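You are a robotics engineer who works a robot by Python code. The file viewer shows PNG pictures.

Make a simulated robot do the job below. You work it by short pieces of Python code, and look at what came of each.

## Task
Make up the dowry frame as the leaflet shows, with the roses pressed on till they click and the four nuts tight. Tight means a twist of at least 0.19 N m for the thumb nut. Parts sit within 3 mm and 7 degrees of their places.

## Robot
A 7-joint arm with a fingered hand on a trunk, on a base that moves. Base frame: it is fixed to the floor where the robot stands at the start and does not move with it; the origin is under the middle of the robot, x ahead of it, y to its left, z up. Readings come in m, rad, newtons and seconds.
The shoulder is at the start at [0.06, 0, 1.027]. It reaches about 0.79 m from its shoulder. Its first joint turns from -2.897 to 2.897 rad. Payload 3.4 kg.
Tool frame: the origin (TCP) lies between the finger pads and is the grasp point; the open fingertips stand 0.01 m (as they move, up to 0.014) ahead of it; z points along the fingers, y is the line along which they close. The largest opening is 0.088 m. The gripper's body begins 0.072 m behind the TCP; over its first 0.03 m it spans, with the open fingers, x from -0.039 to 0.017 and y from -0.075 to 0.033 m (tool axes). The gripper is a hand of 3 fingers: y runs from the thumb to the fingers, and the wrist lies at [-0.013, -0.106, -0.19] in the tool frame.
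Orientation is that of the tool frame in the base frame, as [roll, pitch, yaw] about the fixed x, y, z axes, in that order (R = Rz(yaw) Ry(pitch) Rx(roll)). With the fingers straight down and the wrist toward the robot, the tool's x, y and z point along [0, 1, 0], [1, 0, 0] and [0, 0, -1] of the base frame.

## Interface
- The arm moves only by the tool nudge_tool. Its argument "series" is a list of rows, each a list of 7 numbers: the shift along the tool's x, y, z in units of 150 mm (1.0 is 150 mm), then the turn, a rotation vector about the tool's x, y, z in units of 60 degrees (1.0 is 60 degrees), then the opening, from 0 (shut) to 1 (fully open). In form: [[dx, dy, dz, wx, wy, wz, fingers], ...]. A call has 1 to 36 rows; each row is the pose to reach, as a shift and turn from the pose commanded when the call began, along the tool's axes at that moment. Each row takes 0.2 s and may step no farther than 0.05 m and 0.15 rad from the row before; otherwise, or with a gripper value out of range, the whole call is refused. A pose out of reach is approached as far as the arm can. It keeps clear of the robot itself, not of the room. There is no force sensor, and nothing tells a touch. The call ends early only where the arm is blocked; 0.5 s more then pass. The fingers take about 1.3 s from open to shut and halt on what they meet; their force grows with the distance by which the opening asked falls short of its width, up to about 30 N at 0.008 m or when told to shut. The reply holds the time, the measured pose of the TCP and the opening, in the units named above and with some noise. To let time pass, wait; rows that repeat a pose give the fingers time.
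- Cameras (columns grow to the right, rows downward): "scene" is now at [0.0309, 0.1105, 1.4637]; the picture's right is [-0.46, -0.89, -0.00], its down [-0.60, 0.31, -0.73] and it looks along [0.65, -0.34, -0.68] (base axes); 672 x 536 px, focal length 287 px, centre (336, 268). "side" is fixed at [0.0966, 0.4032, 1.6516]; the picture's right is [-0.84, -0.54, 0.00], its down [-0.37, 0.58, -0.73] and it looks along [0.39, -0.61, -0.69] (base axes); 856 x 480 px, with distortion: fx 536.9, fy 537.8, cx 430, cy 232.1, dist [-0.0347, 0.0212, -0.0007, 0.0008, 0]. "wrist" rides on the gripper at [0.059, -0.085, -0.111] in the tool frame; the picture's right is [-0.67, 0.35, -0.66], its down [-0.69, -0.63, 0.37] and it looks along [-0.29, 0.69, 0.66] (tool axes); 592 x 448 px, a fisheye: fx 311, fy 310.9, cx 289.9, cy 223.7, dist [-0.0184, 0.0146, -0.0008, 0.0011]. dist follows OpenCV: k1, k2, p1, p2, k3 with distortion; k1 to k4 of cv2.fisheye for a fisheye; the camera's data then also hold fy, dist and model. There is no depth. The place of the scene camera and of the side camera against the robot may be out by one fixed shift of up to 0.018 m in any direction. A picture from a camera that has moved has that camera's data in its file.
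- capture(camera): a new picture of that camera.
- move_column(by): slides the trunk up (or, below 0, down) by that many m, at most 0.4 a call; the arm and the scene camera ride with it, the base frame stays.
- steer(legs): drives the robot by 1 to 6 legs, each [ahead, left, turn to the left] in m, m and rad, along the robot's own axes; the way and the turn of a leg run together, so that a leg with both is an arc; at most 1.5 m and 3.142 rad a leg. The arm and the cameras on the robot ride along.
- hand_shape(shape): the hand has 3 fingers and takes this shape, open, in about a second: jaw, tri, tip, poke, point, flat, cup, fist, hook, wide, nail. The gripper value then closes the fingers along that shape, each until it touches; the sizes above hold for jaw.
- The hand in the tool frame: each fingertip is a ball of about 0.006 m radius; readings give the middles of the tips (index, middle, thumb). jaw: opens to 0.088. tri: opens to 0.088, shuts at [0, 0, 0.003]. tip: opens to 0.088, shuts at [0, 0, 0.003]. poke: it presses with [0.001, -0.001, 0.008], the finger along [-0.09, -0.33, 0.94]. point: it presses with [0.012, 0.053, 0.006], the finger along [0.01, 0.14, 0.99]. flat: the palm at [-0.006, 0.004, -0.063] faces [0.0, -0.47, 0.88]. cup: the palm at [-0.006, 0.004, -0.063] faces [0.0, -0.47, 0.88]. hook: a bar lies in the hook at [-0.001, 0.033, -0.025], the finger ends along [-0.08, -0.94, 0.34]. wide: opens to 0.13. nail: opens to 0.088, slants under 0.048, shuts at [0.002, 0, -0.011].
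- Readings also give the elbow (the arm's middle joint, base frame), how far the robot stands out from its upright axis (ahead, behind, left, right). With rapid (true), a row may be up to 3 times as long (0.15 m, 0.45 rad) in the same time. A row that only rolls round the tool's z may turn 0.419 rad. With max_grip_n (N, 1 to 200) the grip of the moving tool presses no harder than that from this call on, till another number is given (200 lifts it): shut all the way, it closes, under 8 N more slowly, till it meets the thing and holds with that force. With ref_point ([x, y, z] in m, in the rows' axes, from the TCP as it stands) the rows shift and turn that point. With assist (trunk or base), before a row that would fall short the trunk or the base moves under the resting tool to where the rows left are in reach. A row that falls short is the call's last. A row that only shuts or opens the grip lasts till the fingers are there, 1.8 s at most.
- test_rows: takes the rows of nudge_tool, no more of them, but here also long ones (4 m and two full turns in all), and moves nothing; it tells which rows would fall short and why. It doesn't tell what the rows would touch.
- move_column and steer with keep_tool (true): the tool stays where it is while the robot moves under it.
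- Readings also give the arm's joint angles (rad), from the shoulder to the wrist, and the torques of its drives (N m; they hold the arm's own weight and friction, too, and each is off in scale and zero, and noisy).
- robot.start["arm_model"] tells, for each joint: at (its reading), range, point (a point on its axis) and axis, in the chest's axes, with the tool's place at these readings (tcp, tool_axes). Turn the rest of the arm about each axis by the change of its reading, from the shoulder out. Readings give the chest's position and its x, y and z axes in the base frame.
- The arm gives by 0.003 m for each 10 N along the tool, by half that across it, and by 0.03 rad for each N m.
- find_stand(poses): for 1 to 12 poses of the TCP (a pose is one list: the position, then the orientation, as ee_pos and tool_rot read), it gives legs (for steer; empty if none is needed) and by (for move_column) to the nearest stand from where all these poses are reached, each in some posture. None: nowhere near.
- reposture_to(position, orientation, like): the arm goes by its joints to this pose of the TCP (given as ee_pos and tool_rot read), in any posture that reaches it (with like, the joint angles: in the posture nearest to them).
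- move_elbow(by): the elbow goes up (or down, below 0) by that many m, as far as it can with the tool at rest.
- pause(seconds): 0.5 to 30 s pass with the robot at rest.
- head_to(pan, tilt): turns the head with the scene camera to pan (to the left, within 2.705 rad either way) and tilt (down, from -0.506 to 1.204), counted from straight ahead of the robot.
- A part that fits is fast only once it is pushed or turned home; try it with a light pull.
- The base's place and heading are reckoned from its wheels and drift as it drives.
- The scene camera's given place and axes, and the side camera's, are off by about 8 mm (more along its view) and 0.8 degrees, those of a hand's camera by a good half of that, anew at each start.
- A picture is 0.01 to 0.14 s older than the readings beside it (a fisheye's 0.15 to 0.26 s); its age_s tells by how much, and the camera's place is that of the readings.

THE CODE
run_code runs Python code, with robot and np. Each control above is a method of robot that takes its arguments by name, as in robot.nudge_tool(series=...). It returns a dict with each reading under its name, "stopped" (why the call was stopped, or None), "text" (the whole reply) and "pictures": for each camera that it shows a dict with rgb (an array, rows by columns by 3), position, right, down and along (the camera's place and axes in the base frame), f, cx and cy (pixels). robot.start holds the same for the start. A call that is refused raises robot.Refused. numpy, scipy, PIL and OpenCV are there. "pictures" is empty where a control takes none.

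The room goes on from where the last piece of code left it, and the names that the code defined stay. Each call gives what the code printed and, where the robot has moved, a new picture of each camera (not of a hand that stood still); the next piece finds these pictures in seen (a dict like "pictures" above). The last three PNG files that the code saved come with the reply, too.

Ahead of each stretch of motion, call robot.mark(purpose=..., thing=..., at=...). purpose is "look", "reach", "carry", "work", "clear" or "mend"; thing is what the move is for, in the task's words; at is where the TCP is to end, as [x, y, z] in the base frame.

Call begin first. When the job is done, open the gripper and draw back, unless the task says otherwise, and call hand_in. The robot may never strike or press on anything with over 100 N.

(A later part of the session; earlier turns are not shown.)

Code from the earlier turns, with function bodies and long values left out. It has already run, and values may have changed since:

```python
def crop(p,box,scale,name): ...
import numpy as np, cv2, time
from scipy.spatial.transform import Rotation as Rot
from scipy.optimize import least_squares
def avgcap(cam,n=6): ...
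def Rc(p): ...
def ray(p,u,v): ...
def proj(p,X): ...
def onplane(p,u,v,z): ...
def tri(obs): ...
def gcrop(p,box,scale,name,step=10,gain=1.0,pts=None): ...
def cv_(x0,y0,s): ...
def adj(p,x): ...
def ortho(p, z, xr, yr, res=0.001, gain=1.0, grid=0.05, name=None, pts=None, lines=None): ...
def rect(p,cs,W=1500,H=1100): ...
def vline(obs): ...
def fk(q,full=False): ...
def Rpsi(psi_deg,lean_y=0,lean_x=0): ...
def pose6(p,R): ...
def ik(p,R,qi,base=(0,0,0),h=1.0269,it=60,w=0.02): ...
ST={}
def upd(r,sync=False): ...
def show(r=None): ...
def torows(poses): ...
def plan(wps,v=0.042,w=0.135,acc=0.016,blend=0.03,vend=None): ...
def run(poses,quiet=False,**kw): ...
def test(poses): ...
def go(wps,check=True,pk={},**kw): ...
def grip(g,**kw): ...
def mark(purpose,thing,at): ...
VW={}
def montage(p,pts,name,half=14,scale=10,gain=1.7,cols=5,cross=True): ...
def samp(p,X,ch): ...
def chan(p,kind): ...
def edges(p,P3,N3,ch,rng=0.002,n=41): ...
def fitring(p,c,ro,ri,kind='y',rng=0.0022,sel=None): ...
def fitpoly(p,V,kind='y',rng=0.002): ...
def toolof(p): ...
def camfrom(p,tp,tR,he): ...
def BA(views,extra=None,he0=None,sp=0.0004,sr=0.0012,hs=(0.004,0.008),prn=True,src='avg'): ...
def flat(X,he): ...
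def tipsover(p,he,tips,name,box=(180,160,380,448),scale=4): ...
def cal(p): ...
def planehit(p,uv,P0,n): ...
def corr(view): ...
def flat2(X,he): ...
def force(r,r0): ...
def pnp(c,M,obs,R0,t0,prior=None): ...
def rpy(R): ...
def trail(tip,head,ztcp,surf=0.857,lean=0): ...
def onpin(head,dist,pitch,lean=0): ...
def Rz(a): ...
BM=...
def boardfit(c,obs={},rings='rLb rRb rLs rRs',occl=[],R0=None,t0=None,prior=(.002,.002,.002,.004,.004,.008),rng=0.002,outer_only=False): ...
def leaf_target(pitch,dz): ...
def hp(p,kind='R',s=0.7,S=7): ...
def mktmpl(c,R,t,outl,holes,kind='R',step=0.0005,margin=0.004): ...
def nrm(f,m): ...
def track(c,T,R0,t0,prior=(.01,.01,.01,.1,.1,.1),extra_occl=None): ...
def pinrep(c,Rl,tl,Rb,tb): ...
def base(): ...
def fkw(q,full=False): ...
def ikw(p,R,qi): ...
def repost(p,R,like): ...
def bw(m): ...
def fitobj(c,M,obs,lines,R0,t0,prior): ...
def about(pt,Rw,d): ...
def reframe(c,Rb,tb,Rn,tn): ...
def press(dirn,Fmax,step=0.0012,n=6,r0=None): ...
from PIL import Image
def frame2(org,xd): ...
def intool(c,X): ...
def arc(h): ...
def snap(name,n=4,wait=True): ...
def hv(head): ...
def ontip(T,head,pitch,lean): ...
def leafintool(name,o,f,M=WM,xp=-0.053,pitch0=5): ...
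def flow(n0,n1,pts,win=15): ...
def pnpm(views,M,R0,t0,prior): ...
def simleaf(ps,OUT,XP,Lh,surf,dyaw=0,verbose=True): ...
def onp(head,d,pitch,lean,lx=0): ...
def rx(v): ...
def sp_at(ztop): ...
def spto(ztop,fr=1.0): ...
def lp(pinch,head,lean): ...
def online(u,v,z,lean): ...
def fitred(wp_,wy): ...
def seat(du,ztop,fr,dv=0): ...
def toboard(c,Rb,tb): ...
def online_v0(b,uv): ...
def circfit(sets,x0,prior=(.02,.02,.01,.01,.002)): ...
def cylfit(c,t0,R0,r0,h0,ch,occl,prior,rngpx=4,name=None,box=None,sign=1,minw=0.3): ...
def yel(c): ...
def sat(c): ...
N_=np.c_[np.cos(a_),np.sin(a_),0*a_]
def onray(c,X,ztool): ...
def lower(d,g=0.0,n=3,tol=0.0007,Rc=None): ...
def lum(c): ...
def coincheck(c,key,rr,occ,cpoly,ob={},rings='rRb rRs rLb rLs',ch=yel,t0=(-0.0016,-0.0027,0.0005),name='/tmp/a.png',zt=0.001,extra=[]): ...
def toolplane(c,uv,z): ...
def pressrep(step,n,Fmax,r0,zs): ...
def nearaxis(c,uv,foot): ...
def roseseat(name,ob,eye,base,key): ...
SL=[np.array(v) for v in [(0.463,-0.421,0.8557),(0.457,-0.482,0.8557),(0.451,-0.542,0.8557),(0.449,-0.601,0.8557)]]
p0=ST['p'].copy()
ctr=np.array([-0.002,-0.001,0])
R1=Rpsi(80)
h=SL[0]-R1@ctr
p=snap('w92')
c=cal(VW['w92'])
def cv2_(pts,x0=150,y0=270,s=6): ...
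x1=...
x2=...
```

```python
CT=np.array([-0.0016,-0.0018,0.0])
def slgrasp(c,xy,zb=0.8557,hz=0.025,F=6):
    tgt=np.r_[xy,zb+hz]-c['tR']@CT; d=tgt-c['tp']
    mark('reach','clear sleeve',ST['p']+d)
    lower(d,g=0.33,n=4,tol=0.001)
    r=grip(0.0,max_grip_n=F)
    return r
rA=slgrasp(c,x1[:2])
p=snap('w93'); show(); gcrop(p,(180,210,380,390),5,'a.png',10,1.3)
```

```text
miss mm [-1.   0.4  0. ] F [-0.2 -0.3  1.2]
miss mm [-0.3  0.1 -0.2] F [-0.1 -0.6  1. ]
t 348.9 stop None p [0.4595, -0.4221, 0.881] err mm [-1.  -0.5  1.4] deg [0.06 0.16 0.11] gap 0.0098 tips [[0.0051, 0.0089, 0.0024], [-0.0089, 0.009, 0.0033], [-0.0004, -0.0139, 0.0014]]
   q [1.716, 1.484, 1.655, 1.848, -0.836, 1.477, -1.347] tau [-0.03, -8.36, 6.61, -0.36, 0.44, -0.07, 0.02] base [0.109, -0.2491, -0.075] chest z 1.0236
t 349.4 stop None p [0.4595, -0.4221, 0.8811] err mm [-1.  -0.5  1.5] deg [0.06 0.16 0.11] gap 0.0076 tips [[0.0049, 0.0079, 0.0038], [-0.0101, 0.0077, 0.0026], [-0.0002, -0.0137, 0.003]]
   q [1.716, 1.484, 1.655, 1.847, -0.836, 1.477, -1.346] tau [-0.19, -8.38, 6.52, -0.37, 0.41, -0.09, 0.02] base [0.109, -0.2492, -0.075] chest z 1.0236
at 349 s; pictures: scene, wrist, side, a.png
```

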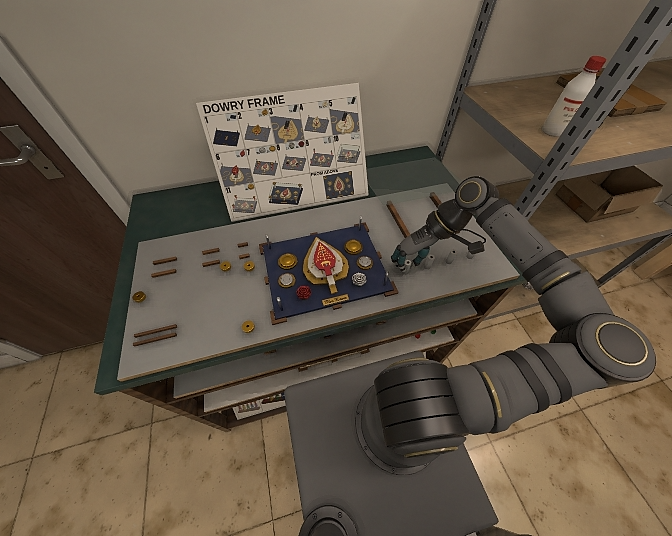

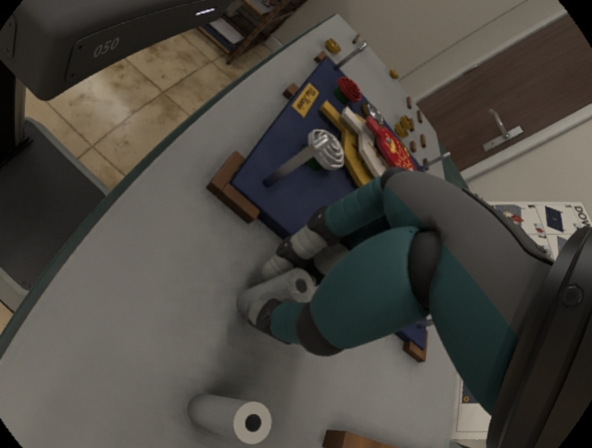

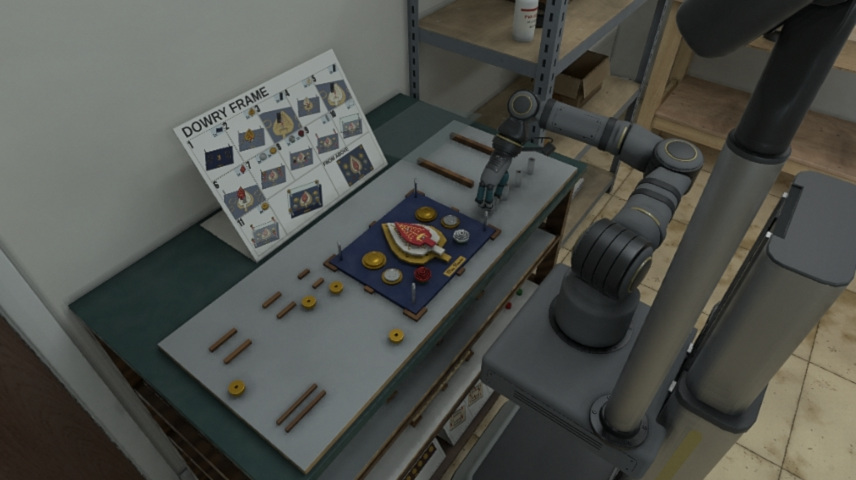

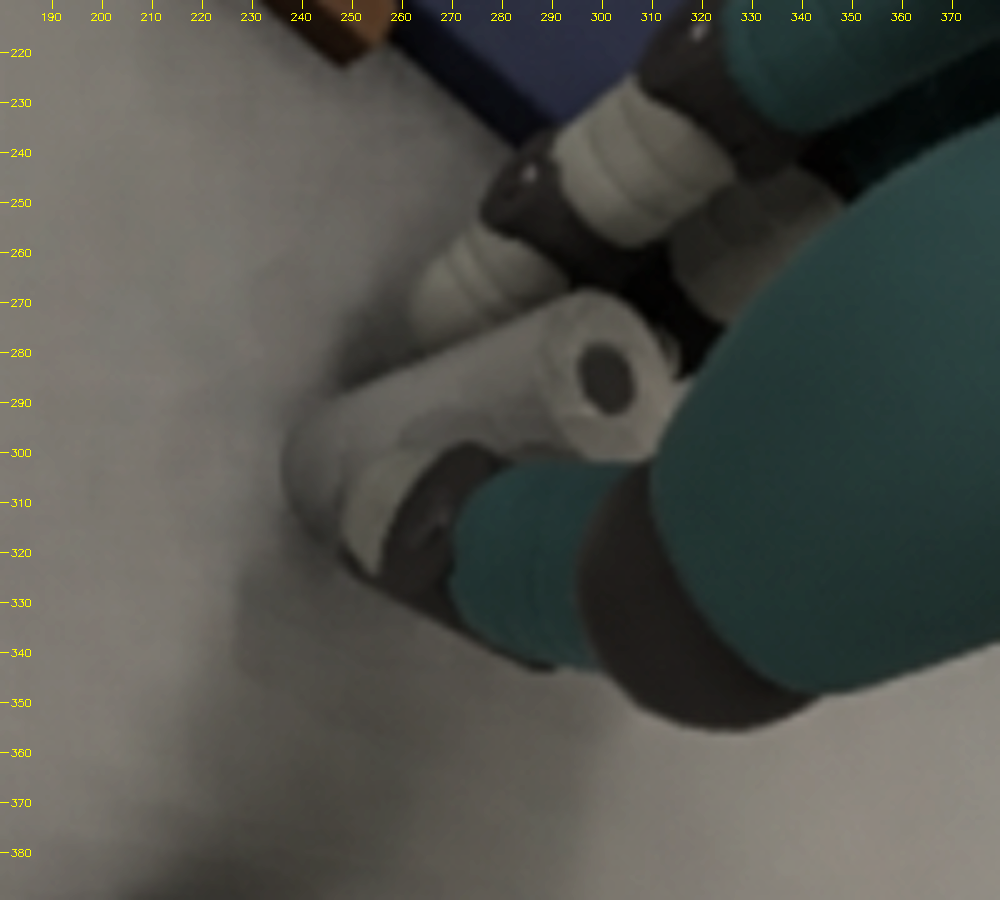

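```python
c=cal(VW['w93']); 
top=onplane(c,*cv2_([(607,379)],180,210,5)[0],0.895); print('top in tool',np.round(intool(c,top)*1e3,1))
xb=circfit([(c,cv2_([(282,465),(295,420),(300,515),(325,400)],180,210,5),'b','e')],(top[0],top[1],0.0081,0.895,0.8557),prior=(.01,.01,.00001,.00001,.00001)); print('bottom in tool',np.round(intool(c,np.r_[xb[:2],0.8557])*1e3,1))
print({k:np.round(bw(BM[k]),4) for k in ['FLt','BLt','FRt','BRt']})
post=bw(BM['FRt']); sb=intool(c,np.r_[xb[:2],0.8557])
h=post+[0,-0.001,0.006]-R1@sb; print(h)
mark('carry','clear sleeve',h)
p0=ST['pc']
go([([p0[0],p0[1],h[2]+0.004],R1,0.0),(h,R1,0.0)],pk=dict(blend=0.03))
p=snap('w94'); show(); gcrop(p,(160,210,360,390),5,'a.png',10,1.5)
```

```text
top in tool [ -1.9  -1.2 -14.3]
[ 0.4613 -0.4241  0.0081  0.895   0.8557] [ 0.2  0.1 -0.3 -0.3]
bottom in tool [-2.1 -2.5 25. ]
{'FLt': array([ 0.4538, -0.1079,  0.9168]), 'BLt': array([ 0.6354, -0.1201,  0.9168]), 'FRt': array([ 0.4374, -0.3509,  0.9168]), 'BRt': array([ 0.619 , -0.3631,  0.9168])}
[ 0.4358136  -0.3490816   0.94775272]
t 351.2 stop None p [0.4353, -0.3489, 0.9477] err mm [-0.5  0.2 -0.1] deg [-0.06  0.19  0.11] gap 0.0071 tips [[0.0049, 0.0079, 0.0038], [-0.0101, 0.0077, 0.0026], [-0.0002, -0.0137, 0.003]]
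   q [1.787, 1.354, 1.859, 2.07, -0.658, 1.433, -1.133] tau [-0.53, -6.42, 5.77, -1.22, 0.43, -0.27, 0.05] base [0.109, -0.2492, -0.075] chest z 1.0179
t 351.7 stop None p [0.4354, -0.3487, 0.9475] err mm [-0.4  0.4 -0.3] deg [0.06 0.16 0.11] gap 0.007 tips [[0.0049, 0.0079, 0.0038], [-0.0101, 0.0077, 0.0026], [-0.0002, -0.0137, 0.003]]
   q [1.785, 1.354, 1.857, 2.07, -0.658, 1.433, -1.133] tau [-0.16, -6.78, 5.99, -1.48, 0.44, -0.17, 0.02] base [0.109, -0.2492, -0.075] chest z 1.0179
at 352 s; pictures: scene, wrist, side, a.png
```

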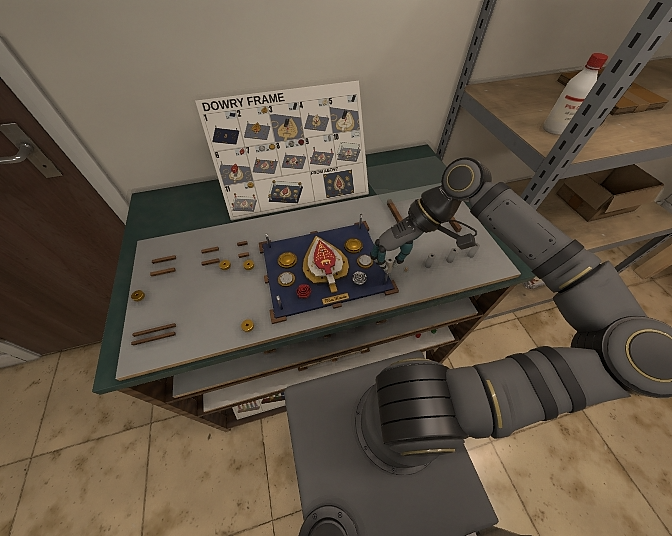

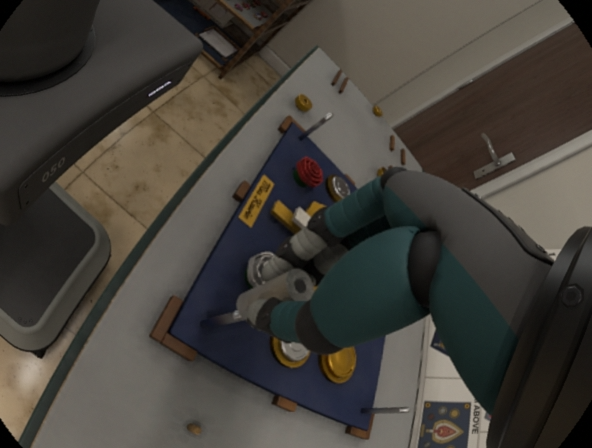

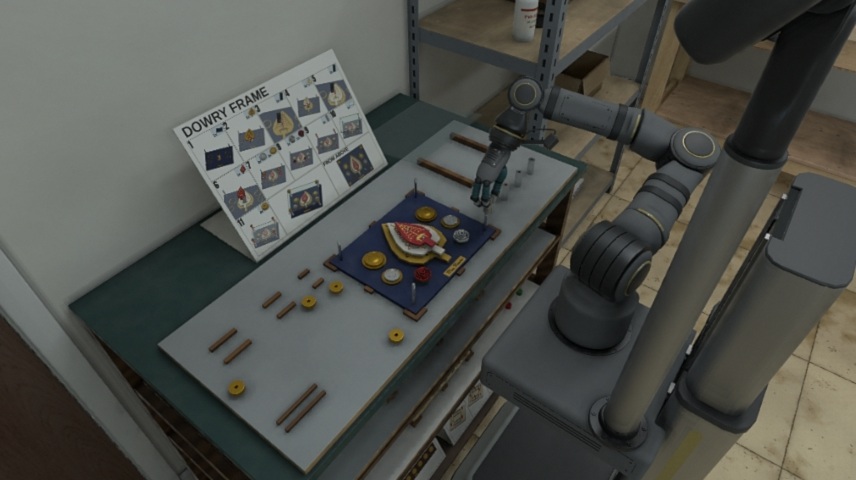

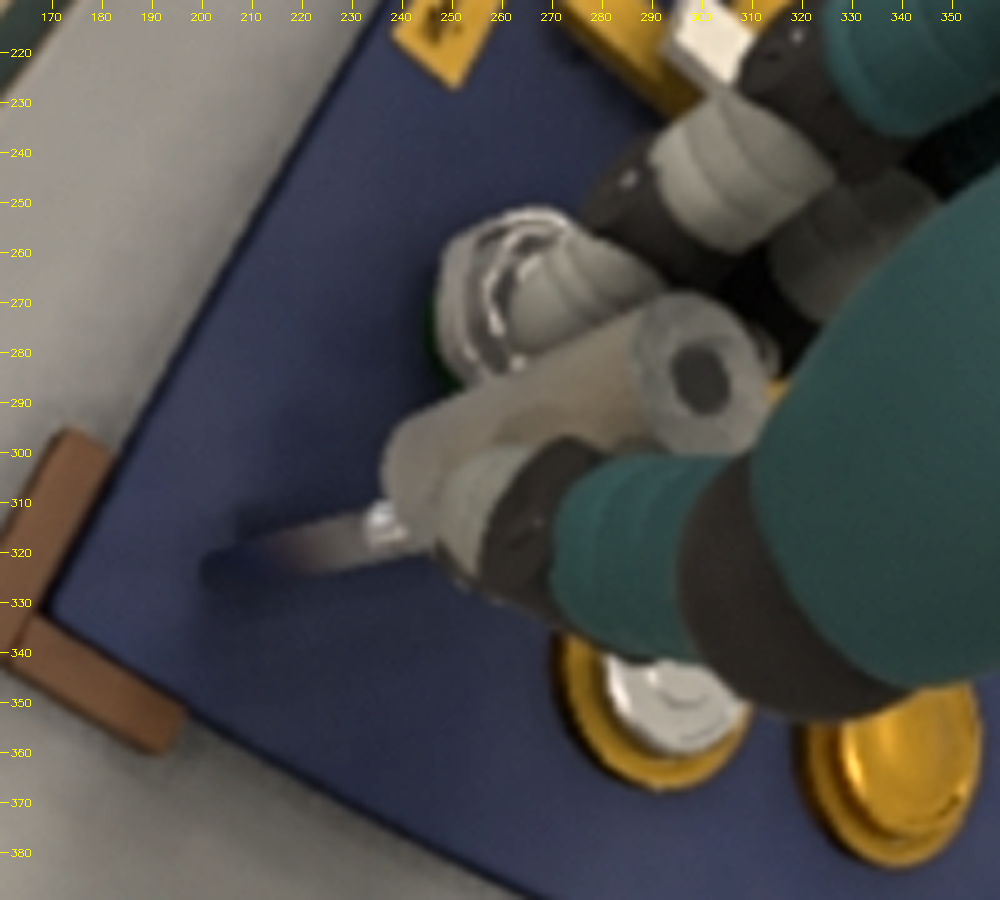

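```python
c=cal(VW['w94'])
ks=['FLt','FLb','BRt','BRb','FRt','FRb','np1','np2','np3','np4']
uv=proj(c,np.array([bw(BM[k]) for k in ks])); print(dict(zip(ks,np.round(uv,1).tolist())))
gcrop(c,(150,100,420,448),3,'a.png',20,1.5,pts=uv)
gcrop(c,(225,160,295,240),10,'b.png',10,1.5)
gcrop(c,(185,260,325,345),8,'c.png',10,2.2)
print(onplane(c,194,429,0.86))
```

```text
{'FLt': [330.5, 111.8], 'FLb': [299.5, 135.5], 'BRt': [407.2, 404.1], 'BRb': [361.6, 405.6], 'FRt': [244.6, 306.9], 'FRb': [203.9, 318.5], 'np1': [274.2, 180.5], 'np2': [251.2, 223.5], 'np3': [238.6, 212.8], 'np4': [263.6, 170.8]}
[ 0.4609745  -0.42399778  0.86      ]
at 352 s; pictures: a.png, b.png, c.png
```

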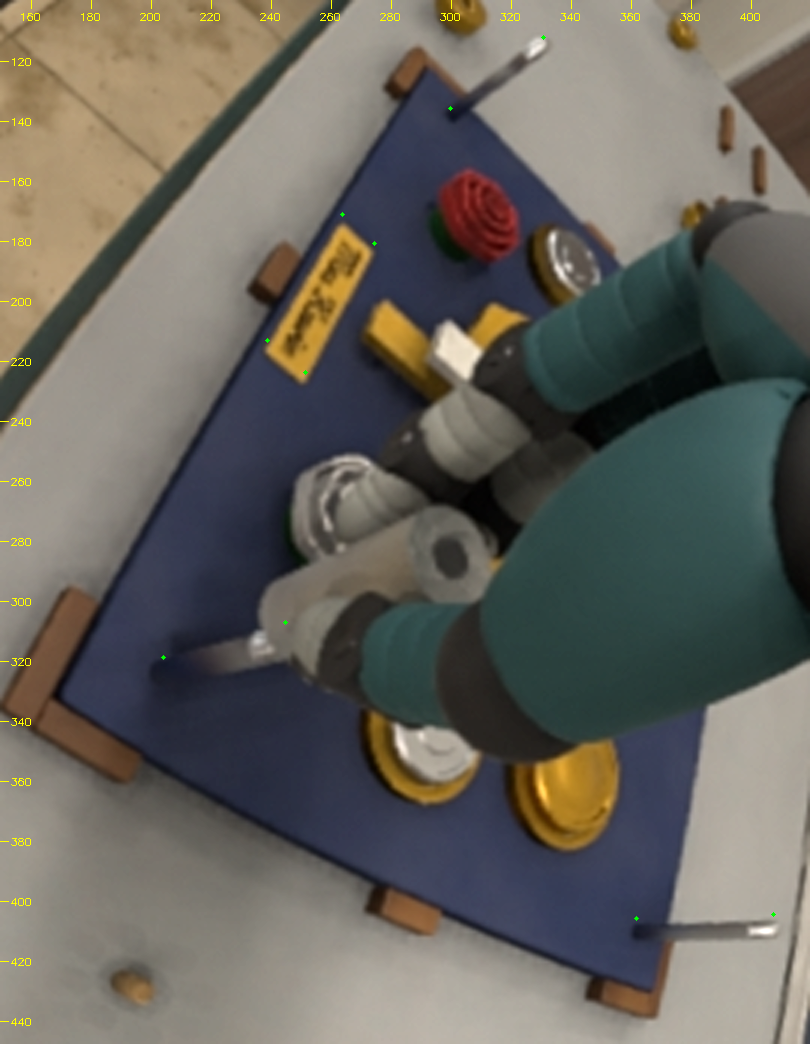

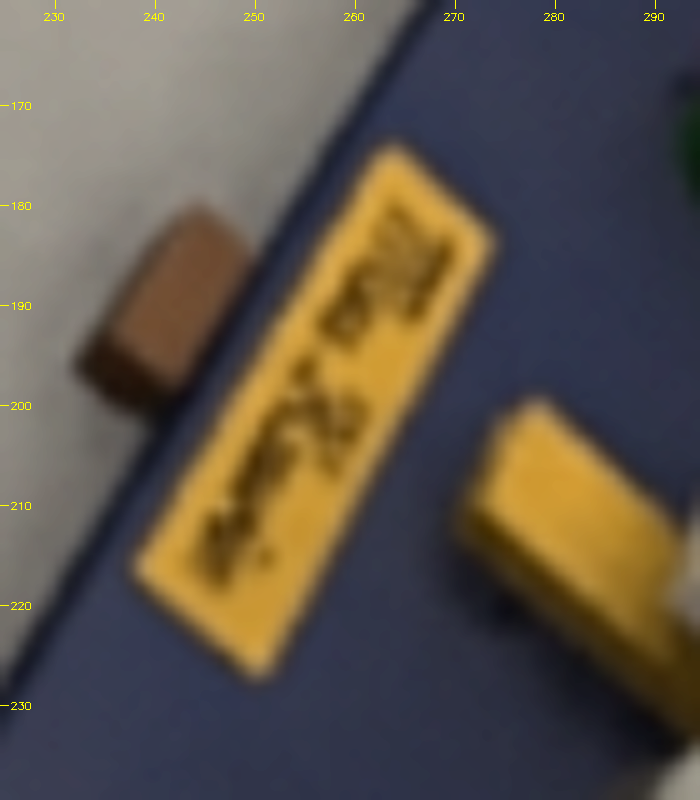

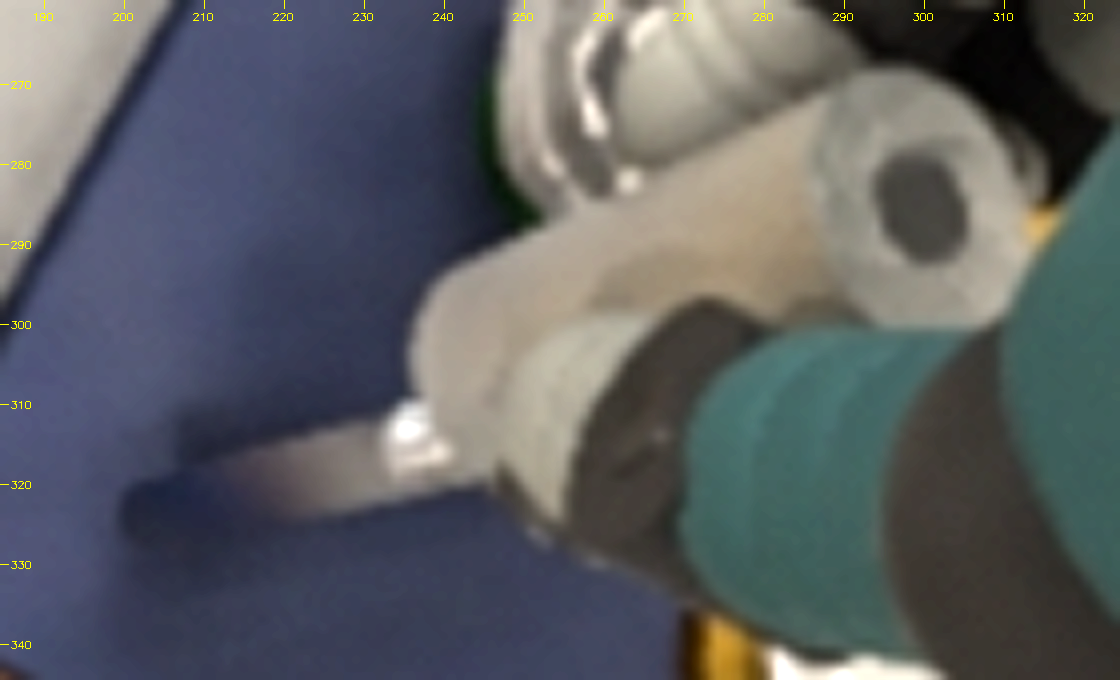

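```python
ob=dict(np1=(274.0,183.2),np2=(250.3,227.6),np3=(237.3,215.7),np4=(263.5,173.0),FRb=(203.6,323.0),BRb=(362.8,409.6),BRt=(407.0,409.2),FLt=(330.8,113.7),FLb=(300.3,137.3))
Rb,tb=boardfit(c,ob,'rRs rRb',[],outer_only=True)
pt=Rb@BM['FRt']+tb; print('post top',np.round(pt,4),proj(c,pt),'in tool',np.round(intool(c,pt)*1e3,1))
def slpose(c,hole,arc,zt=-0.0143,r=0.0081,h=0.0393,sides=[]):
    """top centre and bottom centre of the held sleeve, in the tool frame"""
    T=intool(c,toolplane(c,hole,zt)) if np.linalg.norm(toolplane(c,hole,zt))>0.2 else toolplane(c,hole,zt)
    P=np.array([toolplane(c,u,zt+h) for u in arc]); P=np.array([intool(c,q) for q in P]) if np.linalg.norm(P[0])>0.2 else P
    s=least_squares(lambda x:np.r_[(np.linalg.norm(P[:,:2]-x,axis=1)-r)/2e-4,(x-T[:2])/0.003],T[:2],x_scale=1e-3)
    B=np.r_[s.x,zt+h]; print('top',np.round(T*1e3,1),'bottom',np.round(B*1e3,1),'res',np.round(s.fun[:-2]*.2,2)); return T,B
T_,B_=slpose(c,cv2_([(922,209)],185,260,8)[0],cv2_([(410,355),(420,310),(445,275),(420,395)],185,260,8))
```

```text
board shift [ 0.4 -4.   0.6  1.2 -0.3 -4.2] edge pts 0 med px None {'np1': [-0.1, -0.2], 'np2': [0.2, -0.8], 'np3': [0.4, 0.2], 'np4': [-0.2, 0.2], 'FRb': [-1.4, 0.0], 'BRb': [-1.6, 0.2], 'BRt': [0.0, -0.5], 'FLt': [0.2, -0.1], 'FLb': [-0.5, 0.1]}
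post top [ 0.4374 -0.3546  0.9172] [242.77366047 312.60127072] in tool [-3.9 -5.9 30.8]
top [ -1.5  -1.7 -14.3] bottom [-2.6 -3.3 25. ] res [ 0.18  0.04 -0.1  -0.15]
at 352 s; pictures: none, as the robot has not moved
```

```python
def slfit(c,hole,rim,arc,side,zt=-0.0143,r=0.0081,h=0.0393,name=None):
    o=intool(c,c['position']); dirs=lambda U:[c['tR'].T@ray(c,*u) for u in U]
    dh=dirs([hole]); dr=dirs(rim); da=dirs(arc); dsd=dirs(side)
    def geo(x):
        a=np.r_[x[2:4],1.0]; a/=np.linalg.norm(a); T=np.r_[x[:2],zt+x[4]]; return T,T+a*h,a
    def res(x):
        T,B,a=geo(x); hit=lambda d,P:o+d*((P-o)@a)/(d@a)-P; out=list(hit(dh[0],T)[:2]/1.5e-4)
        out+=[(np.linalg.norm(hit(d,T))-r)/2e-4 for d in dr]+[(np.linalg.norm(hit(d,B))-r)/2e-4 for d in da]
        for d in dsd: n=np.cross(d,a); n/=np.linalg.norm(n); out.append((abs((T-o)@n)-r)/2e-4)
        return np.r_[out,x[2:4]/0.04,x[4]/0.0004]
    s=least_squares(res,[-0.002,-0.002,0,0,0],x_scale=[1e-3,1e-3,.02,.02,1e-3]); T,B,a=geo(s.x)
    print('top',np.round(T*1e3,1),'bottom',np.round(B*1e3,1),'tilt deg',np.round(np.degrees(s.x[2:4]),1),'res',np.round(s.fun*.2,2))
    if name:
        pts=np.vstack([T+N_[::3]*r,B+N_[::3]*r]) if N_.shape[1]==3 else None
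        gcrop(c,(185,250,325,345),8,name,10,2.0,pts=proj(c,pts@c['tR'].T+c['tp']))
    return T,B,a
k=lambda L:cv2_(L,185,260,8)
T_,B_,a_=slfit(c,k([(922,209)])[0],k([(890,64),(811,160),(990,125)]),k([(410,355),(420,310),(445,275),(420,395)]),k([(490,247),(640,180),(700,150),(800,100)]),name='a.png')
```

```text
top [ -1.5  -1.7 -14.4] bottom [-2.6 -3.5 24.8] tilt deg [-1.7 -2.6] res [ 0.05 -0.19  0.16 -0.14  0.14  0.18 -0.02 -0.12 -0.07  0.06 -0.11 -0.02
  0.09 -0.15 -0.23 -0.05]
at 352 s; pictures: a.png
```

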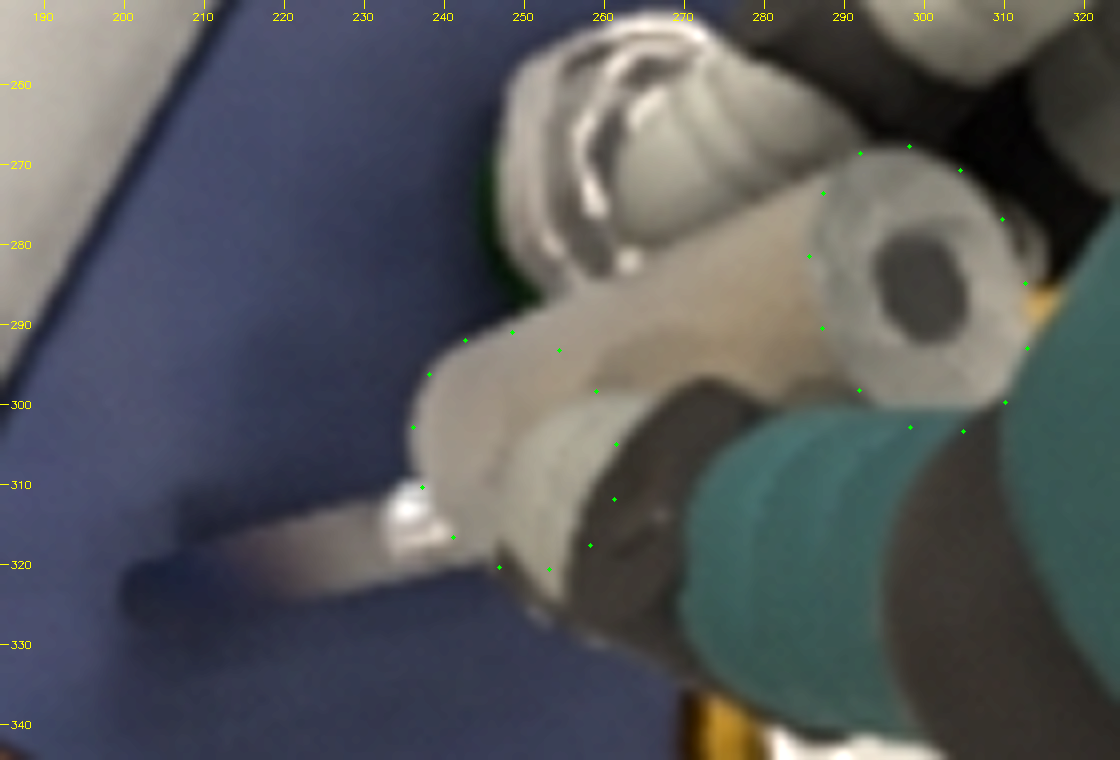

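```python
def align(a,b):
    a=a/np.linalg.norm(a); b=b/np.linalg.norm(b); v=np.cross(a,b); s=np.linalg.norm(v)
    return Rot.from_rotvec(v/max(s,1e-12)*np.arctan2(s,a@b)).as_matrix()
def slon(c,pt,B,a,gain=0.85):
    dR=Rot.from_rotvec(Rot.from_matrix(align(c['tR']@a,np.array([0,0,-1.]))).as_rotvec()*gain).as_matrix()
    Rt=dR@c['tR']; tgt=pt+[0,0,0.0015]-Rt@B; d=tgt-c['tp']; print('d',np.round(d*1e3,1))
    mark('carry','clear sleeve',ST['p']+d-[0,0,0.051])
    pm=ST['p']+d; Rc_=dR@ST['Rc']; p0=ST['pc'].copy(); rr=ST['r']
    run([(p0+d*[1,1,.5],Rc_,0.0),(p0+d,Rc_,0.0)],quiet=True); e=pm-ST['p']; print('miss',np.round(e*1e3,1),np.round(force(ST['r'],rr),1))
    if np.linalg.norm(e[:2])>0.0005:
        run([(ST['pc']+e*[.9,.9,0],Rc_,0.0)],quiet=True); e=pm-ST['p']; print('miss',np.round(e*1e3,1),np.round(force(ST['r'],rr),1))
    rr=ST['r']; z0=ST['p'][2]
    run([(ST['pc']+[0,0,-0.003],Rc_,0.0),(ST['pc']+[0,0,-0.006],Rc_,0.0)],quiet=True); print('down',np.round((z0-ST['p'][2])*1e3,1),'xy',np.round((ST['p']-pm)[:2]*1e3,1),'F',np.round(force(ST['r'],rr),1))
    return pm,rr
pm,rr=slon(c,pt,B_,a_)
p=snap('w95'); gcrop(p,(185,250,325,345),8,'a.png',10,2.0)
```

```text
d [ 1.2 -3.7 -4.3]
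miss [-0.1 -0.1 -2.3] [-0.5 -0.3  0.7]
down 6.3 xy [ 0.5 -0.1] F [0.7 0.  0.2]
at 354 s; pictures: scene, wrist, side, a.png
```

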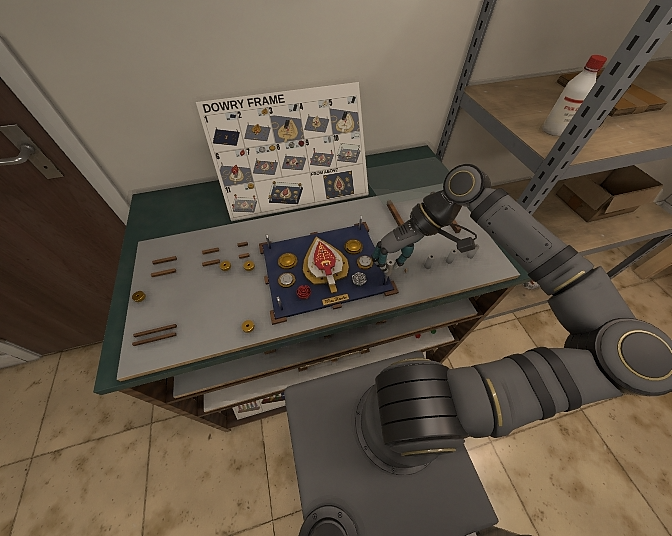

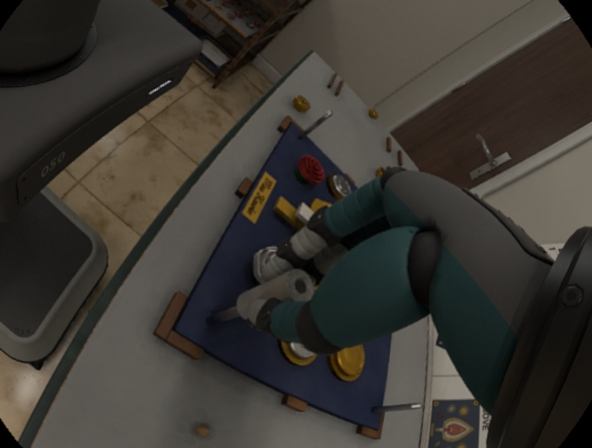

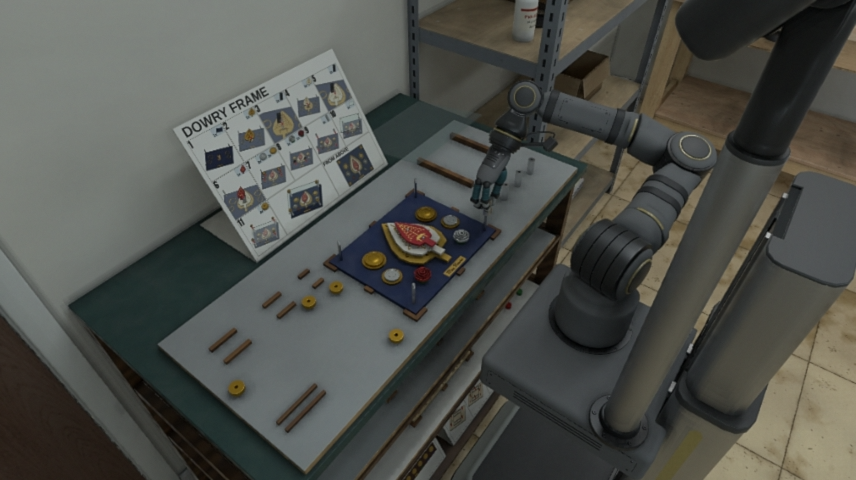

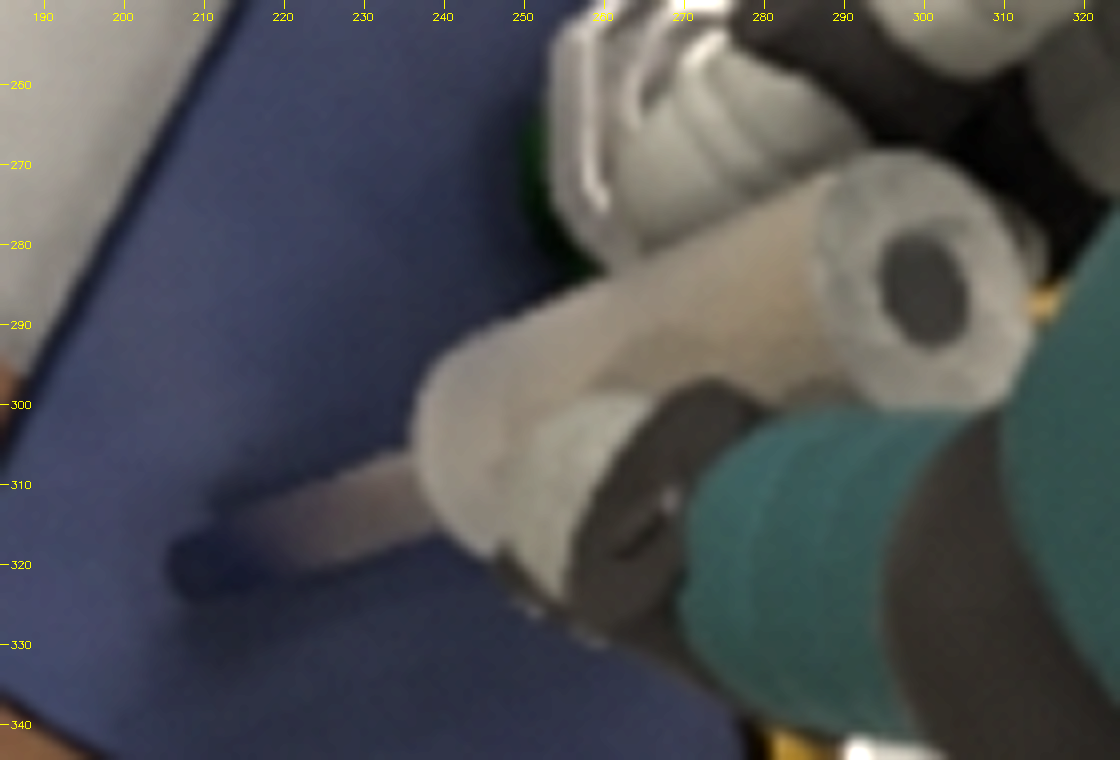

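```python
def sldown(pm,rr,zend):
    e=pm-ST['p']; dz=zend-ST['p'][2]; p0=ST['pc'].copy()
    fr=[0.08,0.22,0.42,0.64,0.83,0.95,1.0]
    run([(p0+np.r_[e[:2]*0.5,dz*f],ST['Rc'],0.0) for f in fr],quiet=True); print('z miss',np.round((ST['p'][2]-zend)*1e3,1),'xy',np.round((ST['p']-pm)[:2]*1e3,1),'F',np.round(force(ST['r'],rr),1))
sldown(pm,rr,pm[2]-0.0015-0.0508+0.0005)
p=snap('w96'); gcrop(p,(185,220,345,345),7,'a.png',10,2.0)
```

```text
z miss 0.4 xy [-0.8  0.9] F [ 2.2 -1.1  2.2]
at 356 s; pictures: scene, wrist, side, a.png
```

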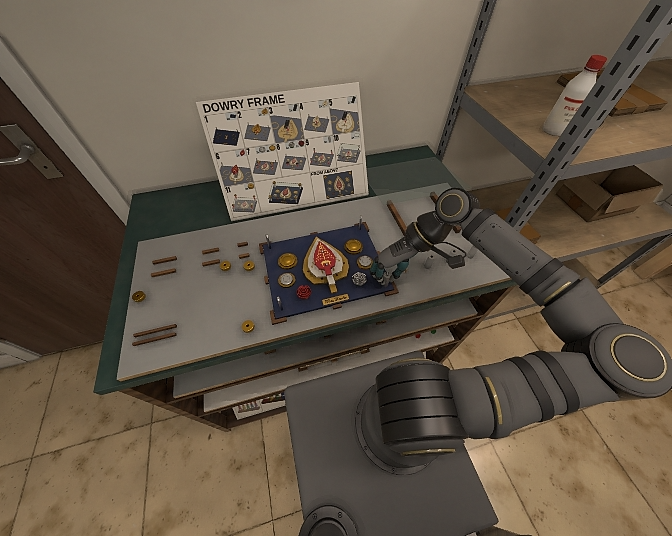

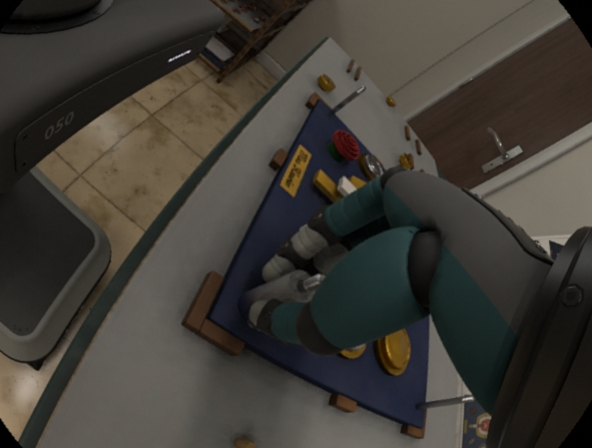

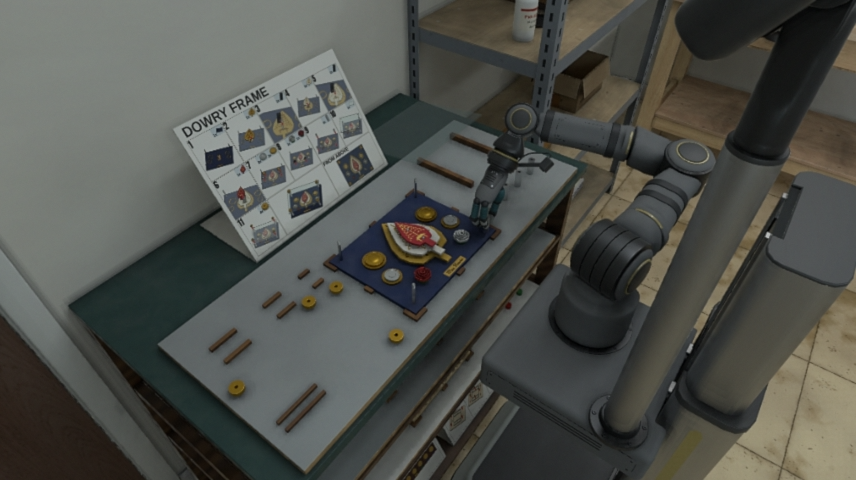

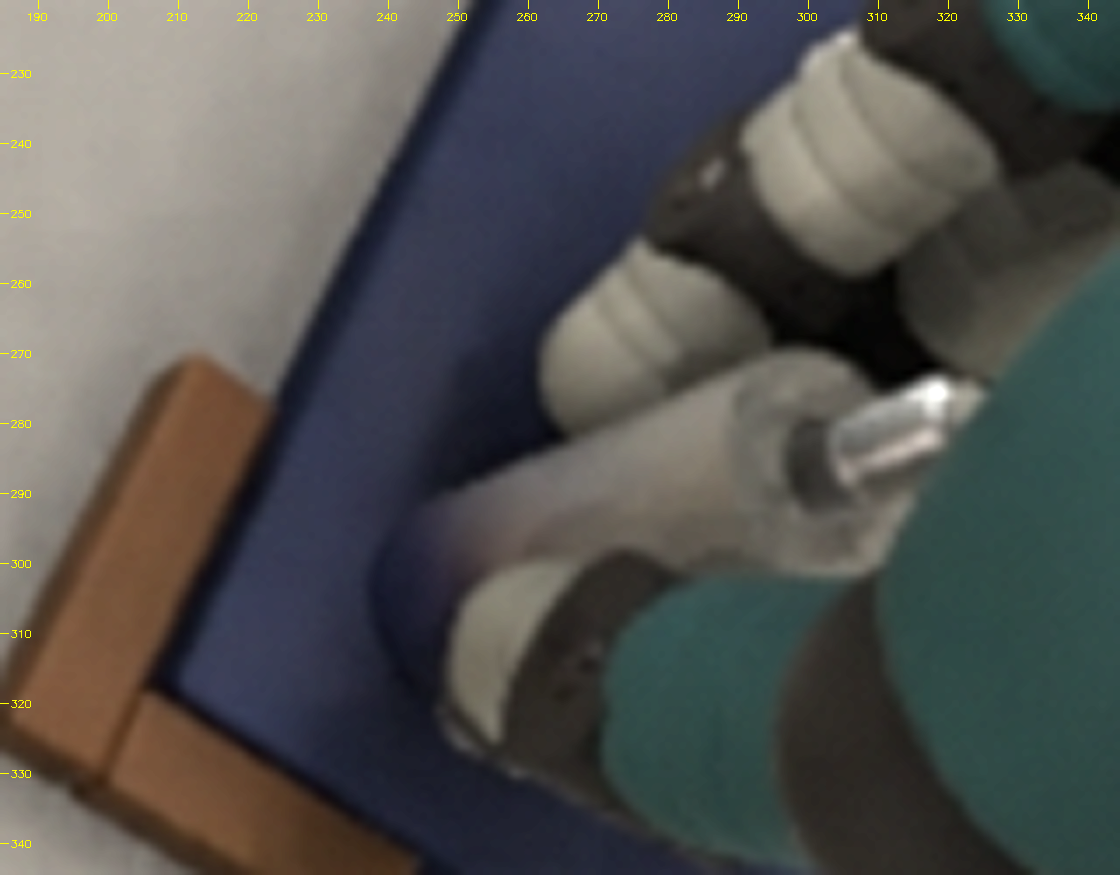

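```python
def slnext(xy,R,g=0.40,via=None):
    p0=ST['pc'].copy(); mark('clear','clear sleeve',p0+[0,0,0.045])
    run([(p0,ST['Rc'],0.36)],quiet=True)
    h=np.r_[xy,0.9125]-R@CT; mark('reach','clear sleeve',h)
    w=[([p0[0],p0[1],0.945],ST['Rc'],g)]+([via] if via else [])+[([h[0],h[1],0.94],R,g),(h,R,g,0.025)]
    go(w,pk=dict(blend=0.025))
slnext(x2[:2]+[0.001,-0.0003],R1)
p=snap('w97'); gcrop(p,(150,270,300,448),6,'a.png',10,1.3)
```

```text
t 359.8 stop None p [0.4551, -0.4814, 0.9147] err mm [-1.7  0.4  2.2] deg [ 0.28  0.07 -0.  ] gap 0.0349 tips [[0.0048, 0.0231, 0.0026], [-0.0093, 0.0244, 0.0028], [-0.0002, -0.0235, 0.0028]]
   q [1.686, 1.449, 1.709, 1.606, -0.792, 1.656, -1.461] tau [0.27, -9.25, 6.45, -0.22, 0.39, -0.11, 0.07] base [0.109, -0.2492, -0.075] chest z 1.0215
at 360 s; pictures: scene, wrist, side, a.png
```

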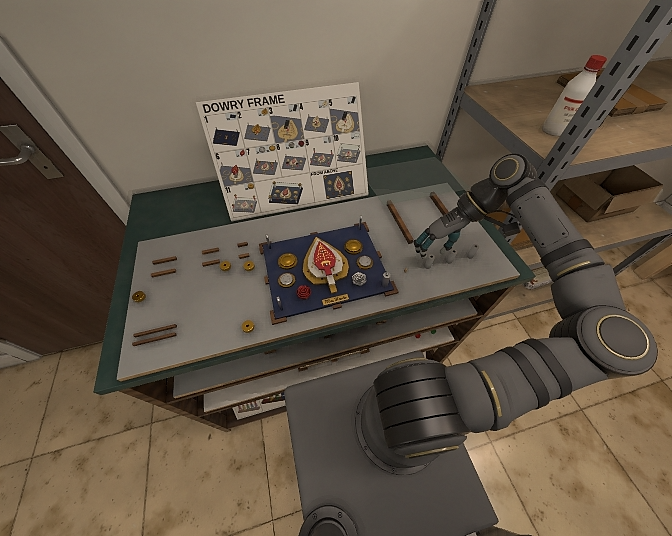

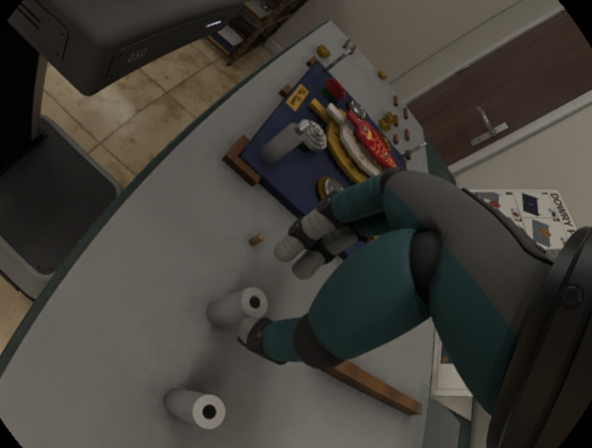

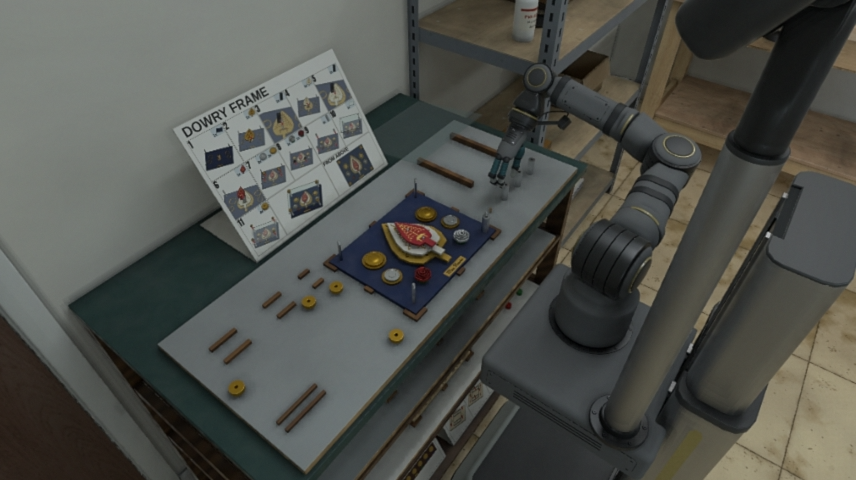

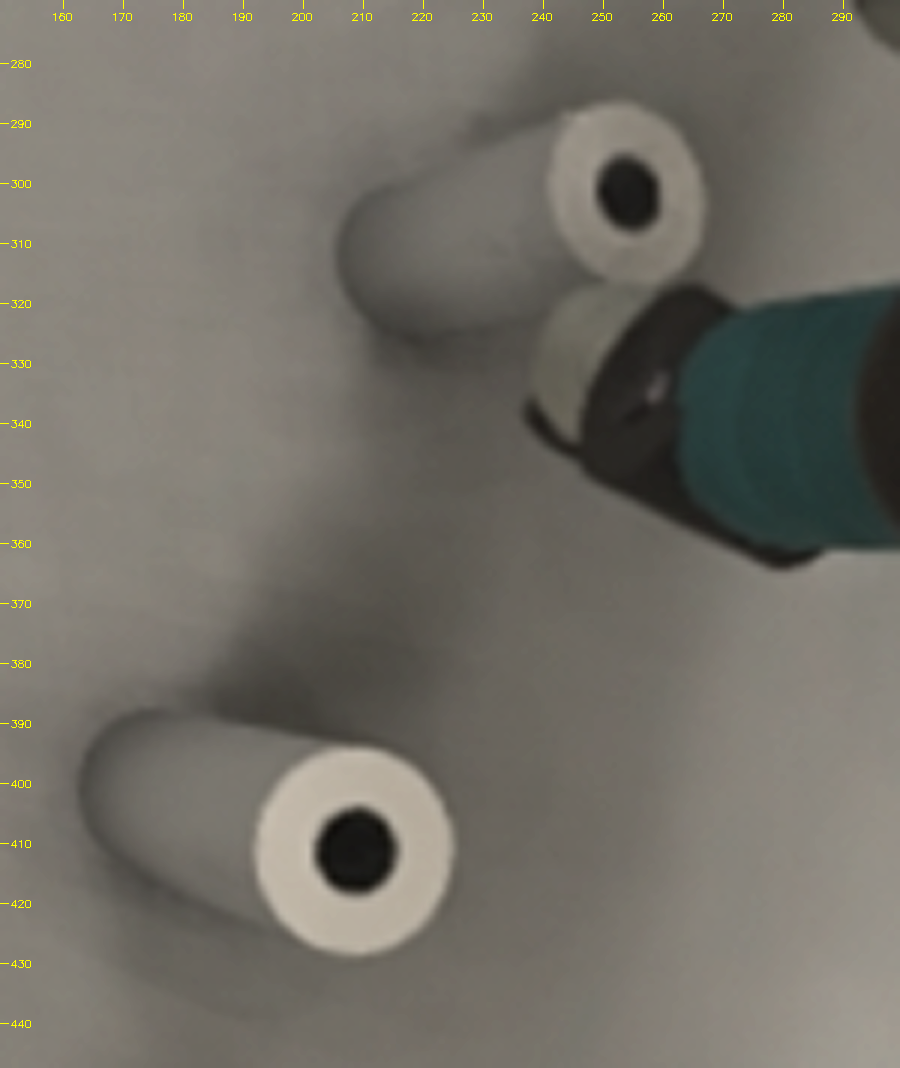

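```python
c=cal(VW['w97'])
s2=onplane(c,*cv2_([(629,193)])[0],0.895); s3=onplane(c,*cv2_([(356,851)])[0],0.895); print(s2,s3)
CT=np.array([-0.0017,-0.0012,0])
rA=slgrasp(c,s2[:2])
SB=np.array([-0.0023,-0.003,0.025])
def slcarry(key,R,off=(0,-0.002),via=None):
    h=bw(BM[key])+[off[0],off[1],0.006]-R@SB; mark('carry','clear sleeve',h); p0=ST['pc']
    go([(p0+[0,0,0.02],ST['Rc'],0.0,0.015),([p0[0],p0[1],h[2]+0.008],ST['Rc'],0.0)]+([via] if via else [])+[(h+[0,0,0.003],R,0.0)],pk=dict(blend=0.03))
upd(robot.pause(seconds=0.5)); print(ST['r']['finger_gap'])
slcarry('BRt',R1)
p=snap('w98'); gcrop(p,(185,250,325,345),8,'a.png',10,2.0)
c=cal(p); uv=proj(c,np.array([bw(BM[k]) for k in ks])); print(dict(zip(ks,np.round(uv,1).tolist())))
gcrop(c,(0,0,592,448),2,'b.png',20,1.5,pts=uv)
```

```text
[ 0.45715812 -0.48306269  0.895     ] [ 0.45295038 -0.54365646  0.895     ]
miss mm [-1.7  0.9  0.9] F [0.  0.3 0.5]
miss mm [-2.4 -0.2  1.5] F [ 0.4 -0.3 -0.4]
t 363.9 stop None p [0.4573, -0.482, 0.879] err mm [2.  0.  0.9] deg [ 0.28  0.07 -0.  ] gap 0.0101 tips [[0.0049, 0.0093, 0.0026], [-0.0102, 0.0078, 0.0029], [-0.0005, -0.0132, 0.0015]]
   q [1.698, 1.491, 1.641, 1.632, -0.838, 1.602, -1.499] tau [-0.16, -9.26, 6.82, -0.18, 0.45, -0.04, 0.03] base [0.109, -0.2492, -0.075] chest z 1.0215
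0.01
t 367.0 stop None p [0.6173, -0.3623, 0.9513] err mm [ 0.  -0.5  0.5] deg [ 0.19  0.2  -0.  ] gap 0.0099 tips [[0.0053, 0.0082, 0.0028], [-0.0098, 0.0094, 0.0018], [-0.0005, -0.0132, 0.0015]]
   q [1.058, 1.347, 1.669, 1.211, -0.773, 1.543, -1.246] tau [0.35, -11.59, 6.51, -0.51, 0.48, -0.21, 0.08] base [0.109, -0.2492, -0.075] chest z 1.021
{'FLt': [209.0, 2.3], 'FLb': [186.1, 34.9], 'BRt': [239.6, 305.0], 'BRb': [200.3, 316.8], 'FRt': [-2.5, 94.3], 'FRb': [1.1, 147.2], 'np1': [134.1, 58.4], 'np2': [88.9, 83.5], 'np3': [78.7, 74.1], 'np4': [124.6, 50.2]}
at 368 s; pictures: scene, wrist, side, a.png, b.png
```

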